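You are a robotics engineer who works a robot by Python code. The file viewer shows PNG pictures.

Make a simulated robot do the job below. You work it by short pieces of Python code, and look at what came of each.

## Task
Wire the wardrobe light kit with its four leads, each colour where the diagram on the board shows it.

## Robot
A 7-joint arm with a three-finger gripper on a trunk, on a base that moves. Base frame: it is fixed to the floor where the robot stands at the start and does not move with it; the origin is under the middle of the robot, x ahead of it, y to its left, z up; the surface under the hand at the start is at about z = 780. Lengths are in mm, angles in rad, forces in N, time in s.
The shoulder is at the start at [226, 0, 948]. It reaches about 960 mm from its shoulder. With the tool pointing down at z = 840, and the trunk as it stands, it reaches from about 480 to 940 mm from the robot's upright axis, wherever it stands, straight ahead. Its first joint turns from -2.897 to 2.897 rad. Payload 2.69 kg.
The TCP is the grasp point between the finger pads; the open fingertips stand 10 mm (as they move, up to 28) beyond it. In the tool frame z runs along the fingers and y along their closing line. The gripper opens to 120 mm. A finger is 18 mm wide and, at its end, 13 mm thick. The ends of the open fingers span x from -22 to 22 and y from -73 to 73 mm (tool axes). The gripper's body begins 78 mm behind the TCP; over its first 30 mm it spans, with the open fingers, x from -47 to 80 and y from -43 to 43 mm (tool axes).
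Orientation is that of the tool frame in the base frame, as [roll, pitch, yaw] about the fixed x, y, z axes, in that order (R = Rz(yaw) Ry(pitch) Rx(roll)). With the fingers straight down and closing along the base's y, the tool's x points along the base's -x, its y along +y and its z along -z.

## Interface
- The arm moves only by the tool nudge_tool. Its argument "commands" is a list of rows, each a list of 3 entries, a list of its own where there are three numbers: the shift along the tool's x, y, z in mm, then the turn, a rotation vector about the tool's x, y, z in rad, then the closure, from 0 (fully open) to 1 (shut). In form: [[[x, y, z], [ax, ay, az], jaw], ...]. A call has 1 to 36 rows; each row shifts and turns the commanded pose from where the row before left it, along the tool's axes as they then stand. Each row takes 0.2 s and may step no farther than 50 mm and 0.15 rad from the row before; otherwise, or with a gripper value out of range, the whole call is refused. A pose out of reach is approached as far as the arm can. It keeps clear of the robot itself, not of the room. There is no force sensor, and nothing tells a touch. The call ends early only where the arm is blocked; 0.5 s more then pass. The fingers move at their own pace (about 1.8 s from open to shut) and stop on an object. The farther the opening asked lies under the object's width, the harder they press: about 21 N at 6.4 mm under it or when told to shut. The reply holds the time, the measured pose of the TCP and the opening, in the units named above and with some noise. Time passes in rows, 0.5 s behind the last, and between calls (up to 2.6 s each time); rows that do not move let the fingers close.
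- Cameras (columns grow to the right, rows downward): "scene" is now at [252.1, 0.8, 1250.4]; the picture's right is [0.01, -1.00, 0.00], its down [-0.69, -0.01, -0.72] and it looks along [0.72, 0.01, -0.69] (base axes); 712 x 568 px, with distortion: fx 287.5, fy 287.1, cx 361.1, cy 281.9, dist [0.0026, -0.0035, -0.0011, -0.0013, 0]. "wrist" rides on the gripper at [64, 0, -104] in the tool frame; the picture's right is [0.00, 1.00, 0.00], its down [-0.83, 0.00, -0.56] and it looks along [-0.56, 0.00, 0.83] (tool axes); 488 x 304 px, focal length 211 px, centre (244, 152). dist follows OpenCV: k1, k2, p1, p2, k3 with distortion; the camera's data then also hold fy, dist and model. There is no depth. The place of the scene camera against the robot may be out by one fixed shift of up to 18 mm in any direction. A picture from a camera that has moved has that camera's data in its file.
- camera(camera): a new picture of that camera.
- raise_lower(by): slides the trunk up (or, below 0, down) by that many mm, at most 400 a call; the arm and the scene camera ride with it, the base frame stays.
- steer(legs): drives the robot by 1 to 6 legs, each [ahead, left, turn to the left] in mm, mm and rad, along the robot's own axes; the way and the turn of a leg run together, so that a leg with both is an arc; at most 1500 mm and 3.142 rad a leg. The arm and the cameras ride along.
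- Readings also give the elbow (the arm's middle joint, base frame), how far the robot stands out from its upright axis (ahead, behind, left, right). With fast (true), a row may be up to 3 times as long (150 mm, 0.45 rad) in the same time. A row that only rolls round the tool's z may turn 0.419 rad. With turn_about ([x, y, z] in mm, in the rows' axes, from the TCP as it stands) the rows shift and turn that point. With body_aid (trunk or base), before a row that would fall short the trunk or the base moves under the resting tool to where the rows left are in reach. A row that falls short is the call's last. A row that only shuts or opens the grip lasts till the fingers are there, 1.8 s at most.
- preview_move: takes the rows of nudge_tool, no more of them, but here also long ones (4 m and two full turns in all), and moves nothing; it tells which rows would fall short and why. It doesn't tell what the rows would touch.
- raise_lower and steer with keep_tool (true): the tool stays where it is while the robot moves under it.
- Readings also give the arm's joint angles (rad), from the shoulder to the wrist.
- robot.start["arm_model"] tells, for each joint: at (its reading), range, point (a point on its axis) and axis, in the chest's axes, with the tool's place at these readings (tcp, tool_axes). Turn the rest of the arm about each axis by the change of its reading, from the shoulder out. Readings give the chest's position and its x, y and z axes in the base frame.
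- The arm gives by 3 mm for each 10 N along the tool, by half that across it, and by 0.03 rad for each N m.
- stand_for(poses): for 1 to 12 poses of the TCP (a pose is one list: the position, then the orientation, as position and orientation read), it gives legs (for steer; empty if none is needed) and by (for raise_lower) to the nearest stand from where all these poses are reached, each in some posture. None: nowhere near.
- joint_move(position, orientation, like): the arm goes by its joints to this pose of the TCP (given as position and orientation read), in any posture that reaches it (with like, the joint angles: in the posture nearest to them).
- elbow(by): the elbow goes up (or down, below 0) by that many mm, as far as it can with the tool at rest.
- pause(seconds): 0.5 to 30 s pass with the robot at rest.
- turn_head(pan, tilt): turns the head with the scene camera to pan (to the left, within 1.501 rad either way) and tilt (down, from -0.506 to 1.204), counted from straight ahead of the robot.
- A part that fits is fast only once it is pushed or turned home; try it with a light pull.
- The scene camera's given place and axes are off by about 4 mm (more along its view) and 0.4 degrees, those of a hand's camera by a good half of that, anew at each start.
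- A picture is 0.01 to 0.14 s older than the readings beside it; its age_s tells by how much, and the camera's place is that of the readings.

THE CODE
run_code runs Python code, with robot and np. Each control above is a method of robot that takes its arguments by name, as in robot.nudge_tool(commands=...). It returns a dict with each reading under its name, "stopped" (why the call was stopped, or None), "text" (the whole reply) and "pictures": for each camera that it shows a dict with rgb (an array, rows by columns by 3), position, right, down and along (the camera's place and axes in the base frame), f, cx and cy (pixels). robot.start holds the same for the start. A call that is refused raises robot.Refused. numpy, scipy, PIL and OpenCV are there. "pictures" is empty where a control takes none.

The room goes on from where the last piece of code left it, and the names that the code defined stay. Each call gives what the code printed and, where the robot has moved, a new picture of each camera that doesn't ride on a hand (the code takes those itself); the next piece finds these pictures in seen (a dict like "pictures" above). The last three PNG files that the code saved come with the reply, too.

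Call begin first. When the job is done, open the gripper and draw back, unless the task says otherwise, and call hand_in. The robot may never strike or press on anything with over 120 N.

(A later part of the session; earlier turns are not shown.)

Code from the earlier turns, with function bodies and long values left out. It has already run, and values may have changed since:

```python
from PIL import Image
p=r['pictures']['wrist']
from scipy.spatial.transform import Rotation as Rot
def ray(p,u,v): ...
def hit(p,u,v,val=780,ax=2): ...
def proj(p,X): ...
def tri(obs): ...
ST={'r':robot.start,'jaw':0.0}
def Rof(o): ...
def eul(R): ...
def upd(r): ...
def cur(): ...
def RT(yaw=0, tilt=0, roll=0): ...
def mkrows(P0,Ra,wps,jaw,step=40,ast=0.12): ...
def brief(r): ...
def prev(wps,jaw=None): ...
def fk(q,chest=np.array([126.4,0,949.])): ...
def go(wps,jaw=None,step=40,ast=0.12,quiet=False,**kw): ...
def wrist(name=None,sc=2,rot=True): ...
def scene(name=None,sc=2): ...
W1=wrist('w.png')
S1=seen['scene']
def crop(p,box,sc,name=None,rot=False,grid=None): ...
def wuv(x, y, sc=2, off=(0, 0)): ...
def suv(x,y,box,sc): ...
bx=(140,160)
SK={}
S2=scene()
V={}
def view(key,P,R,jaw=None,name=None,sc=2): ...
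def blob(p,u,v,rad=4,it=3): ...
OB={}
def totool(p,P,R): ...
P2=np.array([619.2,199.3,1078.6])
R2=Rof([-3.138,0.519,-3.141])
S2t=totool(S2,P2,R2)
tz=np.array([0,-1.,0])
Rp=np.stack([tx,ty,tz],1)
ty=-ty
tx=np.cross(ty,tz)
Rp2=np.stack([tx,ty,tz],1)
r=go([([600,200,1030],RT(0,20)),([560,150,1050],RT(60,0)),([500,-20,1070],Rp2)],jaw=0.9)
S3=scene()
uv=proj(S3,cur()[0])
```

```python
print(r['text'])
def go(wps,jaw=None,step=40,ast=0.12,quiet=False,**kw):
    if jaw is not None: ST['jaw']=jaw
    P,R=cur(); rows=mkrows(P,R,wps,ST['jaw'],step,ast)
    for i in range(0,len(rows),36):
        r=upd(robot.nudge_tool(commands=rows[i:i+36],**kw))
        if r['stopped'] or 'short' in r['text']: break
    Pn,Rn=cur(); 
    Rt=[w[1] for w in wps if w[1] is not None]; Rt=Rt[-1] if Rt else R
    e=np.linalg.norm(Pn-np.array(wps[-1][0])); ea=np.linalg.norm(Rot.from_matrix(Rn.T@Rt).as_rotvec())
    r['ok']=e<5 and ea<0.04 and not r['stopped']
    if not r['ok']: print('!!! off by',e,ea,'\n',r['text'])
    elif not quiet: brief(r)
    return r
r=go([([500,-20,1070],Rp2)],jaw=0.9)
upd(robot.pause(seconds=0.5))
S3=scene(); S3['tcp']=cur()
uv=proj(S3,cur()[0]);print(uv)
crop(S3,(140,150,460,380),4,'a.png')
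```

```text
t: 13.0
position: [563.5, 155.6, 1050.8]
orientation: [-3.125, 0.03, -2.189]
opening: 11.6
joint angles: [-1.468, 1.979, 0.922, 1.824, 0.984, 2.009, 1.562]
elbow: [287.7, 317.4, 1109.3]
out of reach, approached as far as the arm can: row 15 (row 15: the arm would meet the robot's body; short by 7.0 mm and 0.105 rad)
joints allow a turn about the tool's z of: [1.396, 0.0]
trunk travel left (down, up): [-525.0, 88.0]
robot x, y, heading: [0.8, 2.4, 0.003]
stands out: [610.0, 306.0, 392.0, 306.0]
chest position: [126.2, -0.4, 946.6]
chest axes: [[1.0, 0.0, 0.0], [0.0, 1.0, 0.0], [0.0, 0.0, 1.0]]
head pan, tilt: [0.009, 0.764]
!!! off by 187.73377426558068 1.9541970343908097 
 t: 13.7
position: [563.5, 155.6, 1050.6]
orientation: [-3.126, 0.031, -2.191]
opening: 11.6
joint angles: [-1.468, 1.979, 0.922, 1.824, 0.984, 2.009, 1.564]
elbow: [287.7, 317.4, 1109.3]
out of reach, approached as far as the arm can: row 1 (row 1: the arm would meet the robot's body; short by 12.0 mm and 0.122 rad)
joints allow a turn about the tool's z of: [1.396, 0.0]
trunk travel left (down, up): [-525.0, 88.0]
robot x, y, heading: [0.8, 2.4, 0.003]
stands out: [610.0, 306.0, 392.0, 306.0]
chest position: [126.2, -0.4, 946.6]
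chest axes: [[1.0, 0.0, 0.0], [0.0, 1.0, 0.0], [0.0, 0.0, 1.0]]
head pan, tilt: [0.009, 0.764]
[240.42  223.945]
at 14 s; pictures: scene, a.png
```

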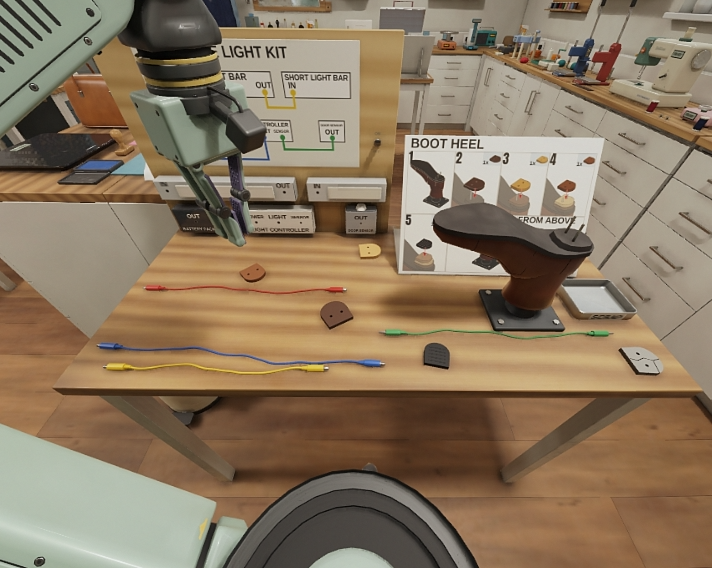

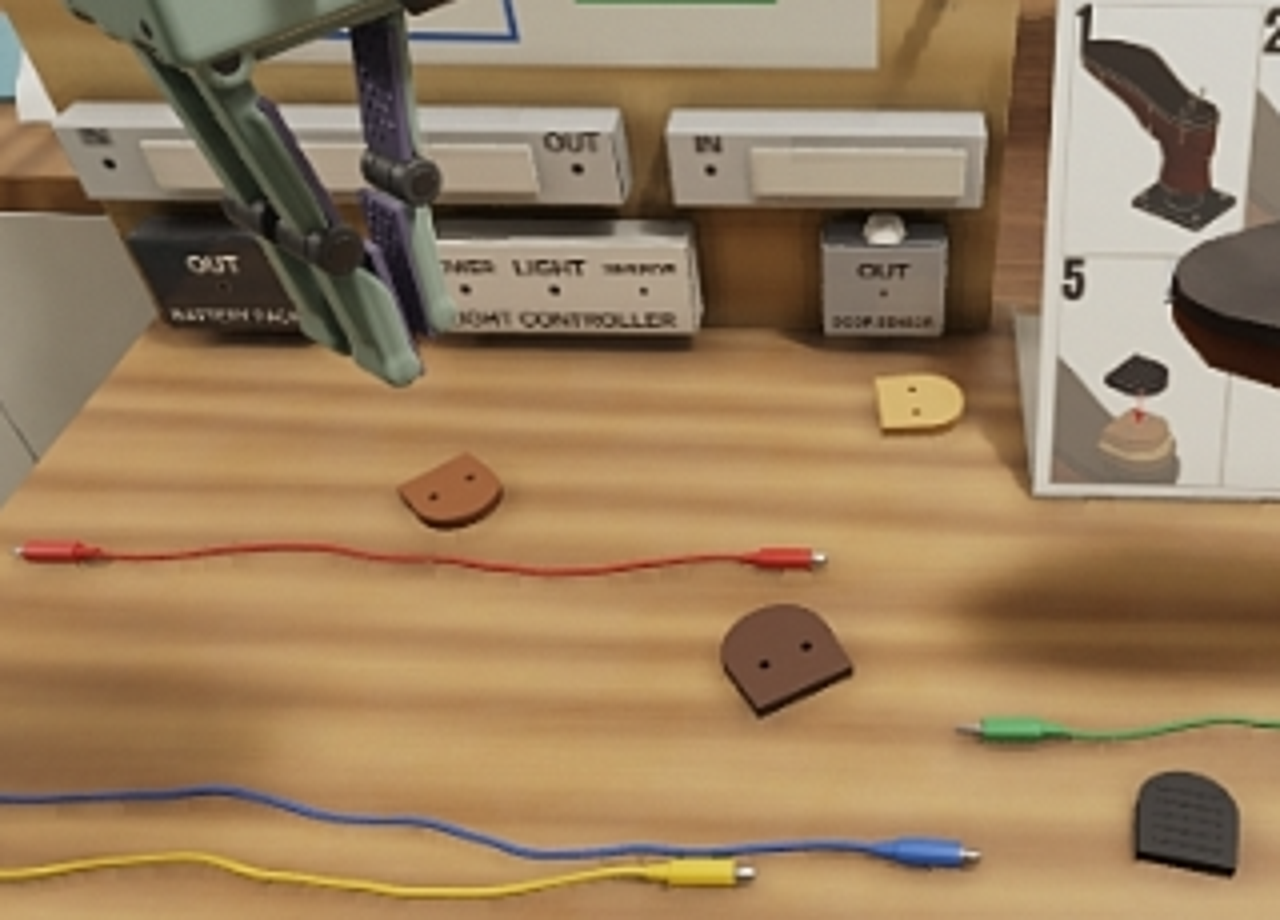

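```python
r=go([([600,140,1000],RT(55,0)),([610,60,980],RT(90,0))],jaw=0.9)
upd(robot.pause(seconds=0.5))
S3=scene(); S3['tcp']=cur()
uv=proj(S3,cur()[0]);print(uv)
crop(S3,(200,60,440,310),4,'a.png')
W3=wrist('w.png')
```

```text
t 16.2 pos [609.4  60.2 981. ] ori [3.135, 0.004, -1.569] open 11.6 q [-1.276, 2.047, 1.143, 1.916, 0.967, 1.772, 0.764] elbow [348.1, 290.2, 1128.0] stopped None
[324.557 247.671]
at 17 s; pictures: scene, a.png, w.png
```

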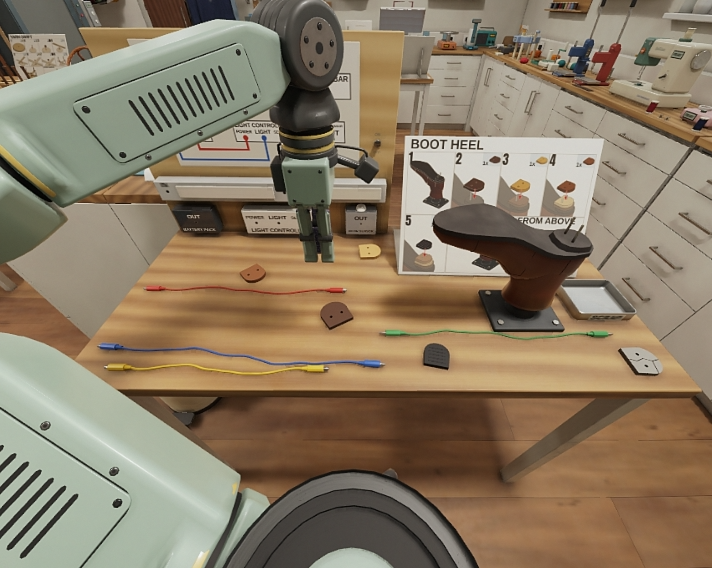

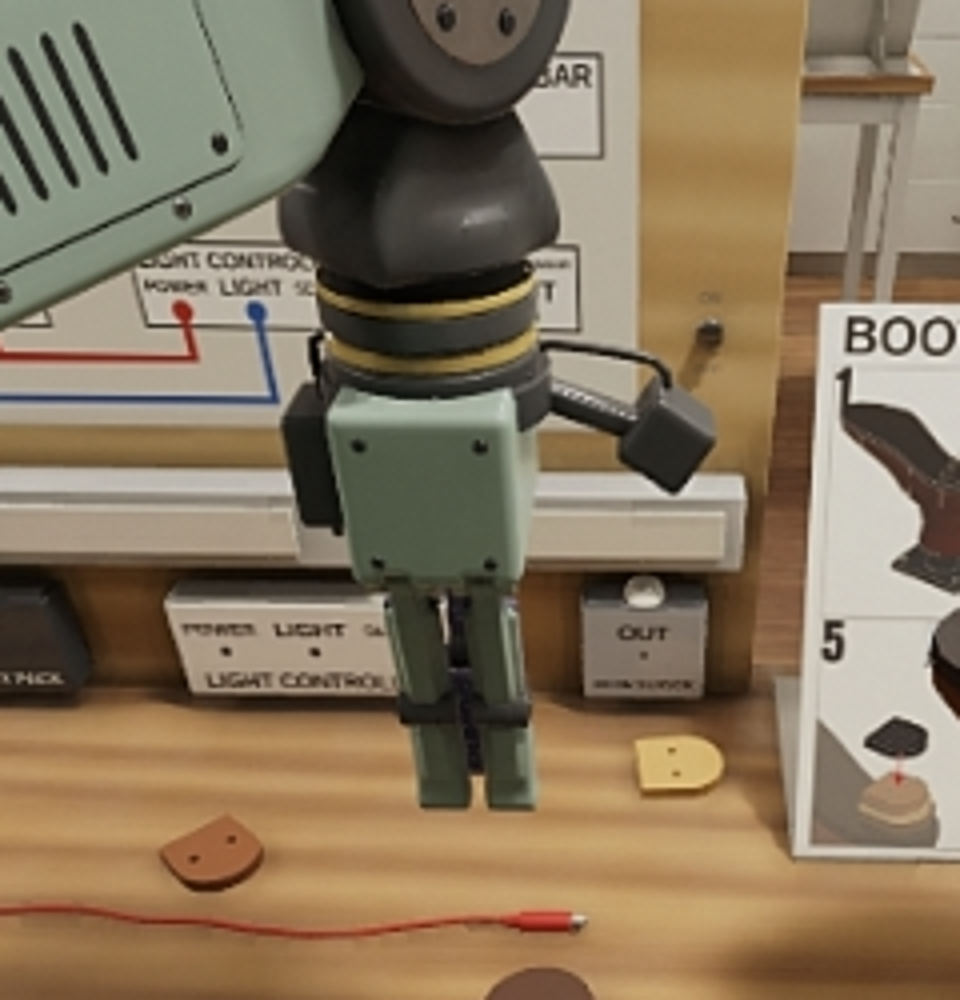

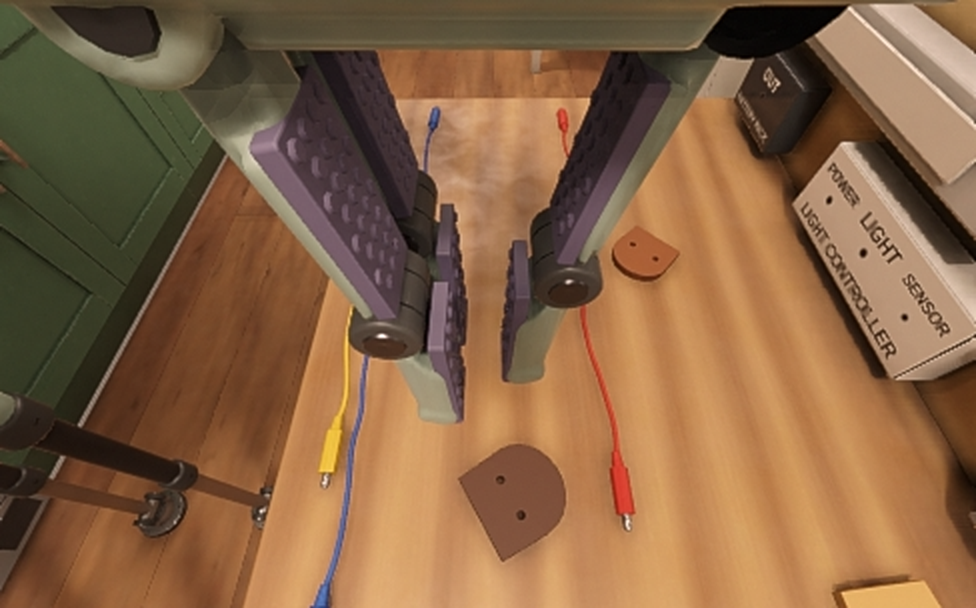

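```python
from scipy.optimize import least_squares
SK['Lin']=hit(V['b'],*OB['Lin'][1][1:],895,0); SK['bat']=hit(V['b'],*OB['bat'][1][1:],895,0)
print(SK)
Sx=S1
cal=[]
for n,a in [('Lout',(721,162)),('Sin',(888,164)),('pow',(583,313)),('light',(693,314)),('sens',(805,315)),('door',(1105,318)),('Lin',(138,156))]:
    cal.append((S1,SK[n],blob(S1,*suv(*a,bx,5),rad=2.0)))
# heel holes / plugs via wrist triangulation
h1,e=tri([(V['a'],*wuv(254,527)),(V['b'],*wuv(595,526)),(W3,*wuv(632,244))]);print('orange hole',h1,e)
h2,e=tri([(V['a'],*wuv(295,502)),(V['b'],*wuv(617,502)),(W3,*wuv(655,258))]);print('orange hole',h2,e)
print(tri([(W3,*wuv(628,529)),(p,650/2,317/2)]))
print(tri([(W3,*wuv(325,487)),(p,730/2,122/2)]))
P3,R3=S3['tcp']
b3=(200,60)
cal.append((S3,P3+R3@[-22,17,26],suv(420,808,b3,4)))
cal.append((S3,P3+R3@[22,17,26],suv(536,810,b3,4)))
cal.append((S1,h1,suv(654,17,(85,270),4)))
def adj(pp,x):
    q=dict(pp);Rc=np.stack([pp['right'],pp['down'],pp['along']],1)
    q['position']=np.array(pp['position'])+x[:3]
    Rn=Rc@Rot.from_rotvec(x[3:]).as_matrix()
    q['right'],q['down'],q['along']=Rn.T
    return q
def res(x): return np.r_[np.concatenate([proj(adj(pp,x),X)-uv for pp,X,uv in cal]),x[:3]/15*0.4,x[3:]/0.007*0.4]
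sol=least_squares(res,np.zeros(6));SC=sol.x;print(SC,sol.fun.round(1))
S3t=totool(adj(S3,SC),P3,R3)
for n,a,y in [('botL',(355,582),43),('botR',(520,585),43),('topL',(330,400),43),('topR',(515,398),43),('boxbot',(302,525),20),('boxtop',(283,412),20),('boxbot0',(302,525),10),('boxbot2',(302,525),30),('cam',(672,492),15),('knL',(400,715),25),('wristL',(280,220),0),('wristR',(558,215),0)]:
    print(n,hit(S3t,*suv(*a,b3,4),y,1))
```

```text
{'Lout': array([895.178, 181.092, 917.845]), 'Sin': array([894.484, 100.985, 917.864]), 'pow': array([894.609, 269.041, 832.78 ]), 'light': array([894.746, 210.932, 832.831]), 'sens': array([895.053, 152.817, 832.586]), 'door': array([895.184,  -4.823, 832.847]), 'Lin': array([895.   , 462.028, 917.661]), 'bat': array([895.   , 426.436, 832.194])}
orange hole [740.529 257.358 790.214] [array([-0.8,  0.6]), array([0.4, 0.4]), array([ 0.6, -0. ])]
orange hole [757.319 240.138 790.536] [array([-0.7,  0.5]), array([0.5, 0.7]), array([ 0.9, -0.2])]
(array([693.829,  25.946, 794.786]), [array([0.5, 0.5]), array([-0.3,  0.2])])
(array([504.362,  49.8  , 790.876]), [array([0.2, 0.4]), array([-0.4,  0.2])])
[-6.566 -4.992 -3.191 -0.005  0.01  -0.002] [-0.  -0.1 -0.   0.1  0.   0.   0.   0.   0.1  0.1  0.3 -0.1 -0.1  0.   0.4  0.  -0.6 -0.1 -0.   0.1 -0.2 -0.1 -0.1 -0.3  0.6 -0.1]
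botL [-25.017  43.    -86.233]
botR [ 25.883  43.    -86.016]
topL [ -22.844   43.    -141.579]
topR [  28.161   43.    -142.912]
boxbot [-44.964  20.    -93.306]
boxtop [ -43.621   20.    -129.031]
boxbot0 [-48.111  10.    -88.333]
boxbot2 [-41.818  30.    -98.278]
cam [  72.828   15.    -103.783]
knL [-22.454  25.    -23.862]
wristL [ -39.547    0.    -175.001]
wristR [  38.941    0.    -177.433]
at 17 s; pictures: none, as the robot has not moved
```

```python
r=go([([610,60,980],RT(140,0))],jaw=0.9)
upd(robot.pause(seconds=0.5))
S4=scene(); S4['tcp']=cur()
crop(S4,(250,100,390,280),7,'a.png')
crop(S3,(250,100,390,280),7,'b.png')
```

```text
t 18.7 pos [610.4  59.4 979. ] ori [3.141, 0.0, -0.701] open 11.6 q [-1.279, 2.049, 1.141, 1.915, 0.965, 1.765, -0.101] elbow [346.9, 288.1, 1124.9] stopped None
at 19 s; pictures: scene, a.png, b.png
```

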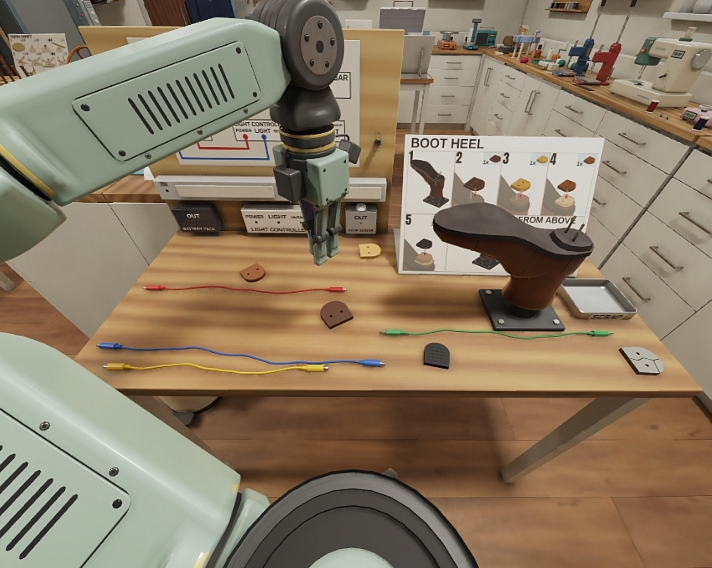

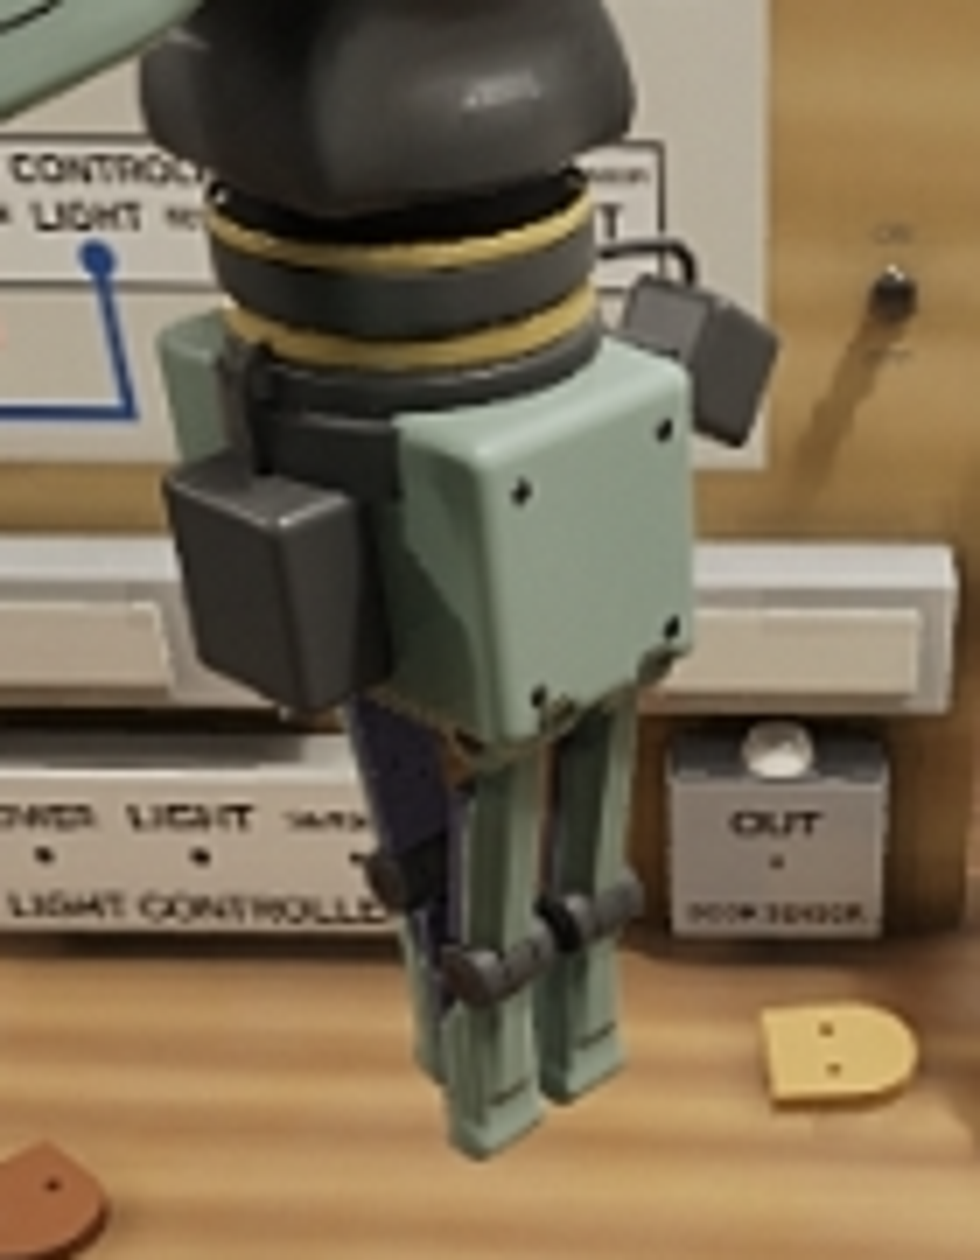

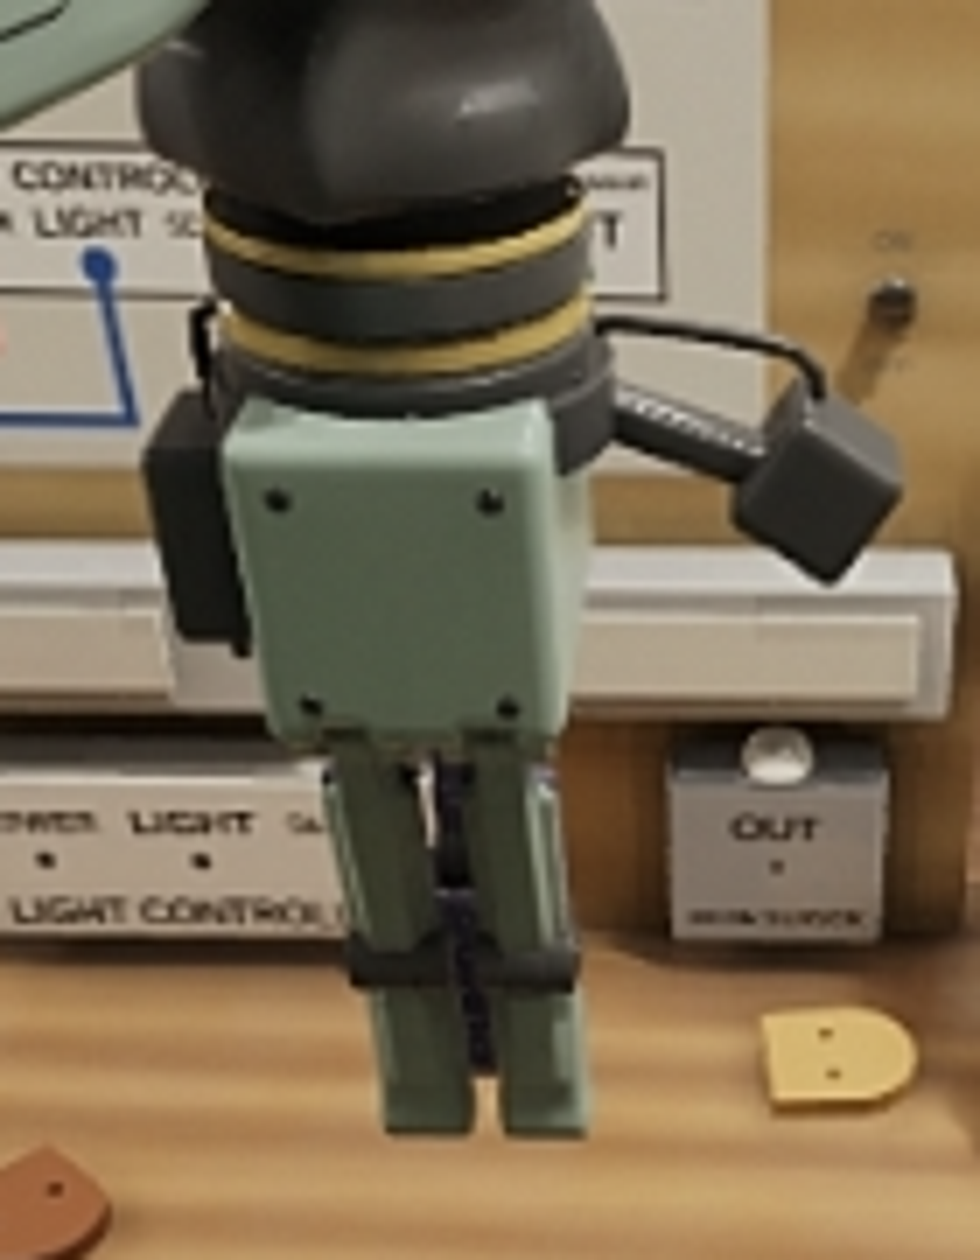

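```python
S4t=totool(adj(S4,SC),*S4['tcp']);b4=(250,100)
for n,a,b in [('boxbot',(312,712),(182,642)),('boxtop',(280,522),(143,455)),('screwBL',(540,697),(311,707)),('screwBR',(672,628),(509,708)),('bodybot',(505,745),(270,738)),('tipL',(482,1160),(388,1134))]:
    print(n,tri([(S4t,*suv(*a,b4,7)),(S3t,*suv(*b,b4,7))]))
print(hit(S4t,*suv(200,660,b4,7),-47,0),hit(S4t,*suv(312,712,b4,7),-47,0))
r=go([([640,200,930],RT(90,0)),([690,400,880],RT(90,0))],jaw=0.6)
upd(robot.pause(seconds=0.5))
V['r1']=wrist('a.png');V['r1']['tcp']=cur()
```

```text
boxbot (array([-45.568,  15.85 , -91.642]), [array([0.3, 0.7]), array([ 0. , -0.7])])
boxtop (array([ -45.649,   16.047, -125.765]), [array([0.2, 0.6]), array([ 0. , -0.5])])
screwBL (array([-16.998,  43.128, -93.073]), [array([0.1, 0.4]), array([ 0. , -0.4])])
screwBR (array([ 17.413,  42.808, -93.163]), [array([0.1, 0.3]), array([ 0. , -0.3])])
bodybot (array([-25.308,  42.236, -86.713]), [array([0.2, 0.5]), array([ 0.1, -0.5])])
tipL (array([-21.924,  16.902,  25.462]), [array([0.1, 0.3]), array([ 0. , -0.2])])
[-47.    -13.408 -92.985] [-47.     17.605 -93.791]
t 22.6 pos [688.4 399.3 876.6] ori [3.141, -0.004, -1.566] open 47.6 q [-1.335, 1.801, 1.443, 1.206, 1.395, 1.768, 1.665] elbow [341.0, 333.2, 1034.8] stopped None
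at 23 s; pictures: scene, a.png
```

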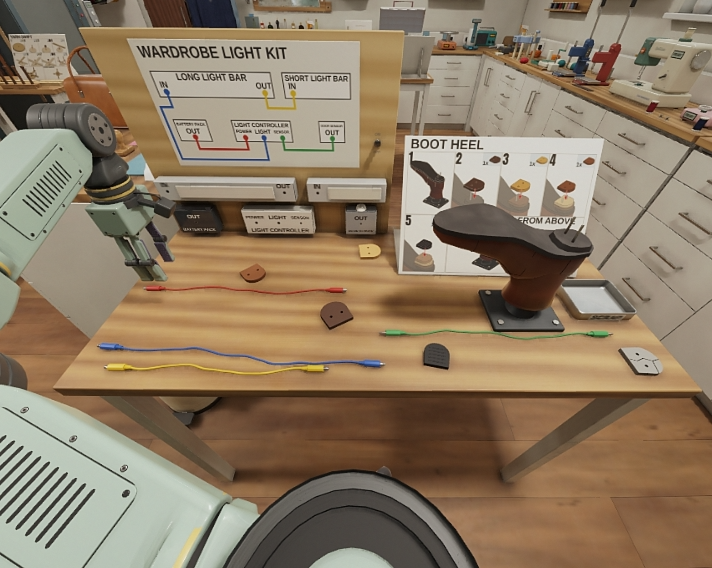

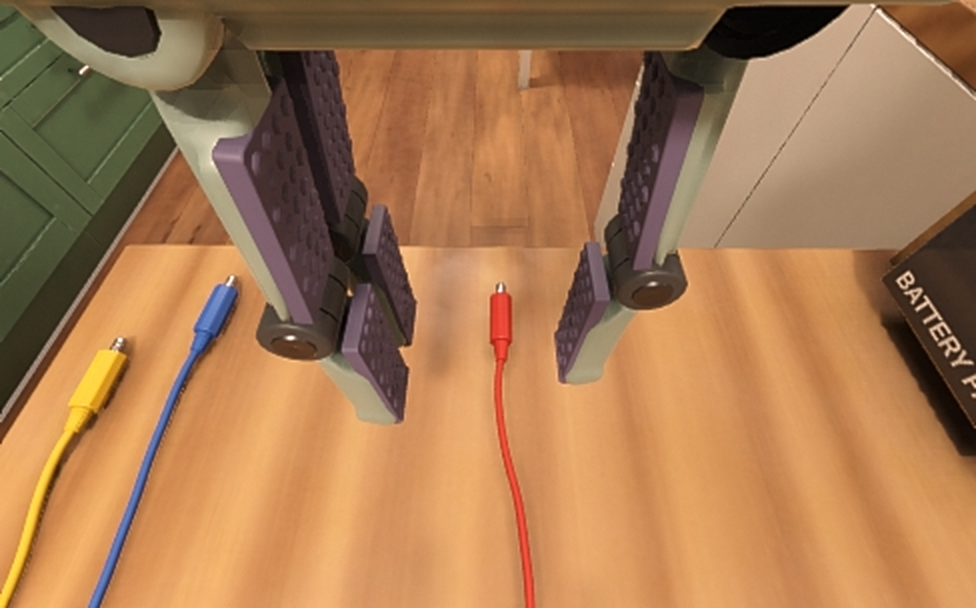

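```python
view('r2',[693,480,835],RT(90,0),jaw=0.3)
view('r3',[690,470,835],RT(30,0),jaw=0.3)
view('r4',[690,470,835],RT(150,0),jaw=0.3)
def zoomat(p,X,half=30,sc=12,name=None):
    u,v=proj(p,X); x,y=int(round(487-u)),int(round(303-v))
    box=(x-half,y-half,x+half,y+half)
    im=crop(p,box,sc,name,rot=True); return im,box
for k,nm in zip(['r2','r3','r4'],['a.png','b.png','c.png']):
    im,box=zoomat(V[k],[695,465,788],half=45,sc=10,name=nm);V[k]['box']=box;print(box)
```

```text
t 24.4 pos [695.8 481.2 835.8] ori [-3.141, 0.0, -1.575] open 83.7 q [-1.234, 1.744, 1.517, 0.86, 1.473, 1.724, 1.939] elbow [379.1, 323.8, 1011.6] stopped None
t 27.0 pos [688.7 467.5 837. ] ori [-3.14, 0.007, -2.614] open 83.7 q [-1.288, 1.738, 1.487, 0.977, 1.48, 1.726, 2.911] elbow [357.5, 332.2, 1012.4] stopped None
t 31.5 pos [690.5 470.9 835.2] ori [3.131, 0.002, -0.526] open 83.7 q [-1.272, 1.765, 1.548, 0.941, 1.421, 1.709, 0.843] elbow [365.8, 325.5, 1019.3] stopped None
(195, 167, 285, 257)
(206, 145, 296, 235)
(194, 155, 284, 245)
at 32 s; pictures: scene, a.png, b.png, c.png
```

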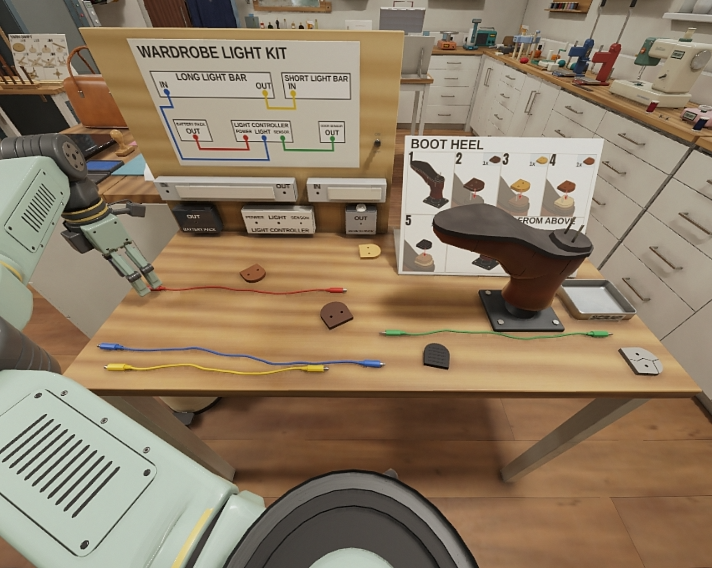

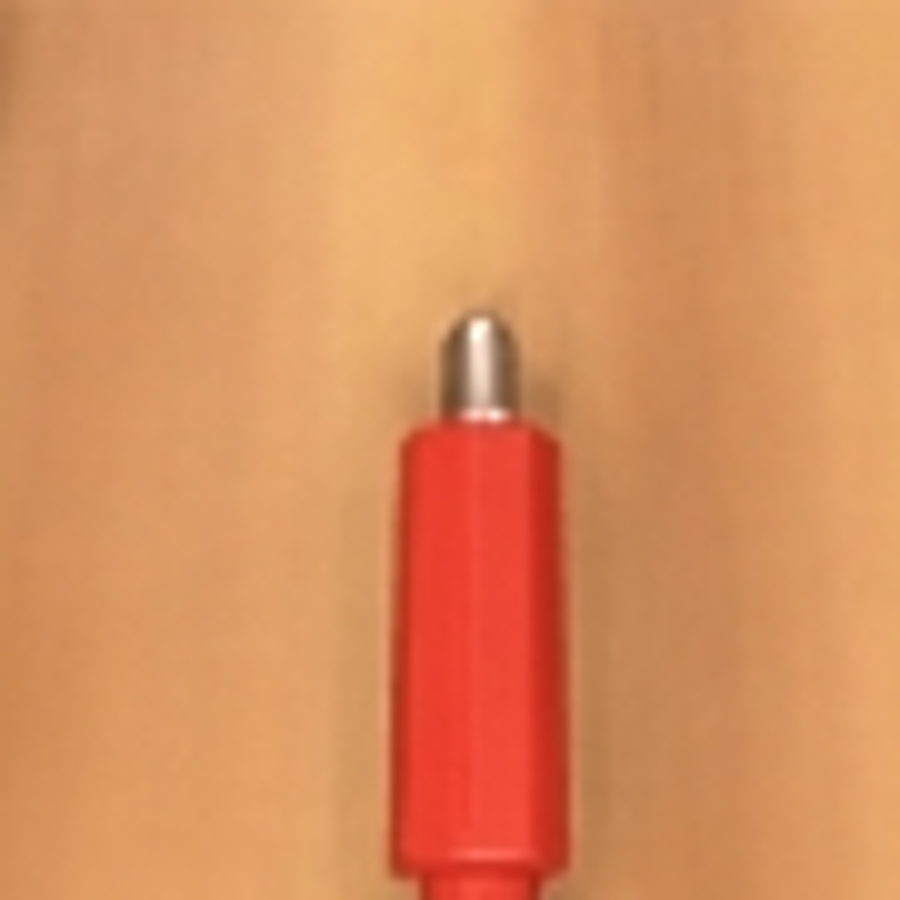

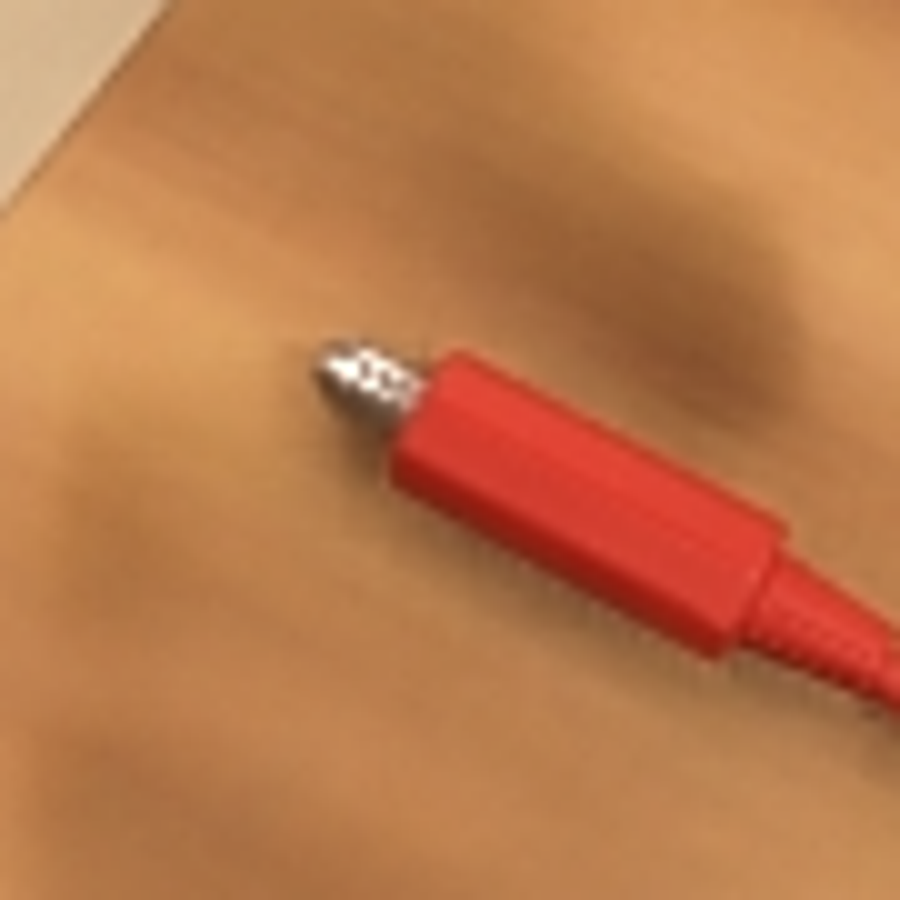

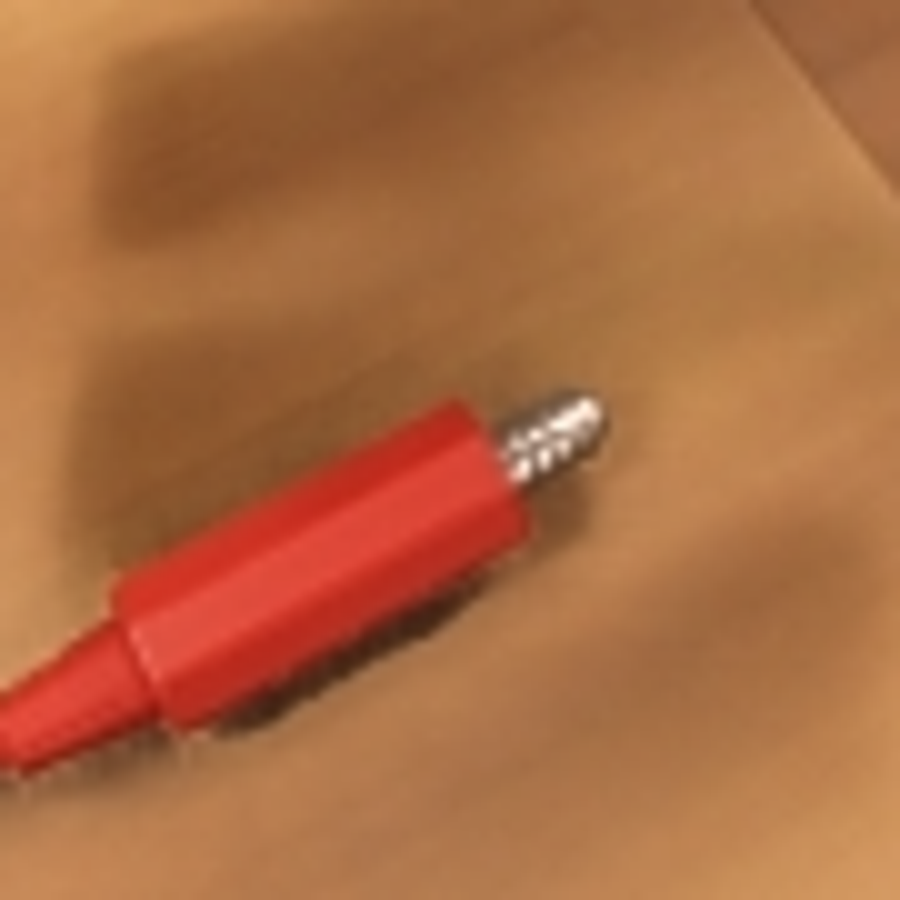

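```python
def zuv(pp,x,y,sc=10): return wuv(x,y,sc,pp['box'][:2])
pts={'tip':[(481,314),(316,355),(608,405)],'tipc':[(481,350),(348,374),(575,422)],'sh':[(481,440),(420,413),(495,457)],'rear':[(481,878),(750,590),(148,660)]}
for n,l in pts.items():
    print(n,tri([(V[k],*zuv(V[k],*a)) for k,a in zip(['r2','r3','r4'],l)]))
pp=V['r2']
for a,b in [((400,445),(560,445)),((390,860),(571,860)),((440,390),(522,390))]:
    print(np.linalg.norm(hit(pp,*zuv(pp,*a),789)-hit(pp,*zuv(pp,*b),789)))
```

```text
tip (array([696.959, 477.319, 786.84 ]), [array([-0. ,  1.3]), array([-1.5, -1.2]), array([-0.7,  0.3])])
tipc (array([696.897, 474.418, 786.828]), [array([0. , 1.2]), array([-1.4, -1.1]), array([-0.6,  0.2])])
sh (array([696.674, 467.604, 787.551]), [array([0.3, 1.6]), array([-1.5, -1. ]), array([-0.6, -0.1])])
rear (array([696.938, 439.179, 786.826]), [array([-0.1,  2.2]), array([-1.8, -1.3]), array([-0.5, -0. ])])
11.427463281913015
11.640802241245892
5.943646352701986
at 32 s; pictures: none, as the robot has not moved
```

```python
A=[];B=[]
for i in range(8):
    r=upd(robot.pause(seconds=0.5));A.append(r['position']+r['orientation']+r['joint angles']+r['chest position'])
    pp=wrist();B.append(np.r_[pp['position'],pp['along'],pp['right']])
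A=np.array(A);A[:,3]%=2*np.pi;B=np.array(B)
print(A);print(A.std(0)*1000);print(B);print(B.std(0)*1000)
print(r['t'], robot.camera(camera='wrist').keys())
```

```text
[[690.3   471.1   835.1     3.136  -0.001  -0.53   -1.274   1.765   1.548   0.944   1.421   1.707   0.846 125.5     0.3   948.   ]
 [690.3   471.1   835.1     3.136  -0.001  -0.53   -1.274   1.765   1.548   0.944   1.421   1.707   0.846 125.5     0.3   948.   ]
 [690.3   471.1   835.1     3.136  -0.001  -0.53   -1.274   1.765   1.548   0.944   1.421   1.707   0.846 125.5     0.3   948.   ]
 [690.3   471.1   835.1     3.136  -0.001  -0.53   -1.274   1.765   1.548   0.944   1.421   1.707   0.846 125.5     0.3   948.   ]
 [690.3   471.1   835.1     3.136  -0.001  -0.53   -1.274   1.765   1.548   0.944   1.421   1.707   0.846 125.5     0.3   948.   ]
 [690.3   471.1   835.1     3.136  -0.001  -0.53   -1.274   1.765   1.548   0.944   1.421   1.707   0.846 125.5     0.3   948.   ]
 [690.3   471.1   835.1     3.136  -0.001  -0.53   -1.274   1.765   1.548   0.944   1.421   1.707   0.846 125.5     0.3   948.   ]
 [690.3   471.1   835.1     3.136  -0.001  -0.53   -1.274   1.765   1.548   0.944   1.421   1.707   0.846 125.5     0.3   948.   ]]
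[0. 0. 0. 0. 0. 0. 0. 0. 0. 0. 0. 0. 0. 0. 0. 0.]
[[745.7   439.8   937.2    -0.484   0.274  -0.831  -0.5    -0.866   0.006]
 [745.7   439.8   937.3    -0.484   0.274  -0.831  -0.5    -0.866   0.006]
 [745.7   439.8   937.3    -0.484   0.274  -0.831  -0.5    -0.866   0.006]
 [745.7   439.8   937.3    -0.484   0.274  -0.831  -0.5    -0.866   0.006]
 [745.7   439.8   937.3    -0.484   0.274  -0.831  -0.5    -0.866   0.006]
 [745.7   439.8   937.3    -0.484   0.274  -0.831  -0.5    -0.866   0.006]
 [745.7   439.8   937.3    -0.484   0.274  -0.831  -0.5    -0.866   0.006]
 [745.7   439.8   937.3    -0.484   0.274  -0.831  -0.5    -0.866   0.006]]
[ 0.     0.    33.072  0.     0.033  0.     0.033  0.     0.033]
36.0 dict_keys(['stopped', 'text', 'taken', 'pictures'])
at 36 s; pictures: scene
```

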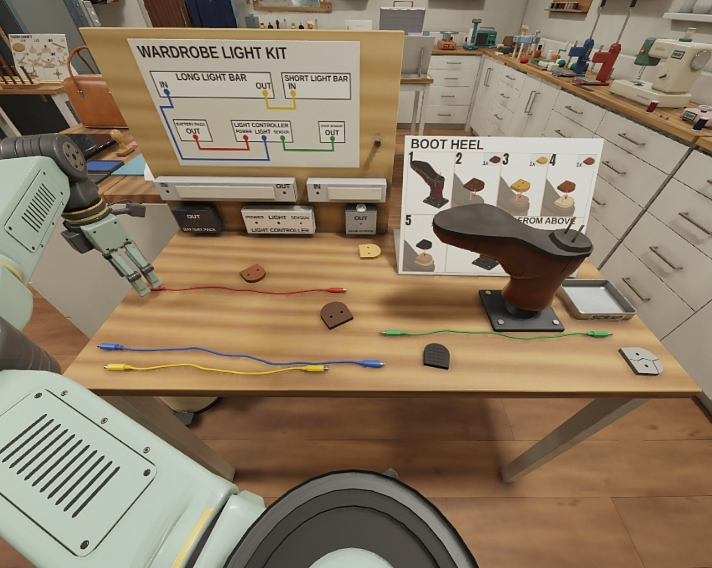

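```python
poses=[([720,300,880],RT(150,0)),([730,250,860],RT(175,0)),([730,260,860],RT(120,10)),([760,220,860],RT(90,0)),([700,270,860],RT(60,0)),([750,230,860],RT(25,0)),
([740,250,860],RT(0,0)),([760,200,870],RT(0,20)),([800,230,870],RT(0,30)),([820,150,880],RT(0,10)),([830,230,870],RT(0,5)),([830,210,930],RT(0,5)),([820,140,930],RT(0,20)),([810,240,900],RT(-0,20,-20)),([810,170,900],RT(20,20,0))]
go([([690,440,890],RT(150,0))],quiet=True)
for i,(P,R) in enumerate(poses):
    r=go([(P,R)],quiet=True)
    if not r['ok']: break
    upd(robot.pause(seconds=0.5));V['c%d'%i]=wrist();V['c%d'%i]['tcp']=cur();V['c%d'%i]['q']=ST['r']['joint angles']
n=len([k for k in V if k.startswith('c')]);print(n)
M=Image.new('RGB',(488*4,304*4))
for i in range(n): M.paste(Image.fromarray(V['c%d'%i]['rgb']).rotate(180),(488*(i%4),304*(i//4)))
M.save('a.png');brief(ST['r'])
```

```text
15
t 63.4 pos [808.7 170.3 902.7] ori [3.139, 0.353, -2.792] open 83.7 q [-1.107, 1.852, 1.391, 1.588, 1.553, 1.511, 2.276] elbow [413.4, 293.6, 1054.3] stopped None
at 63 s; pictures: scene, a.png
```

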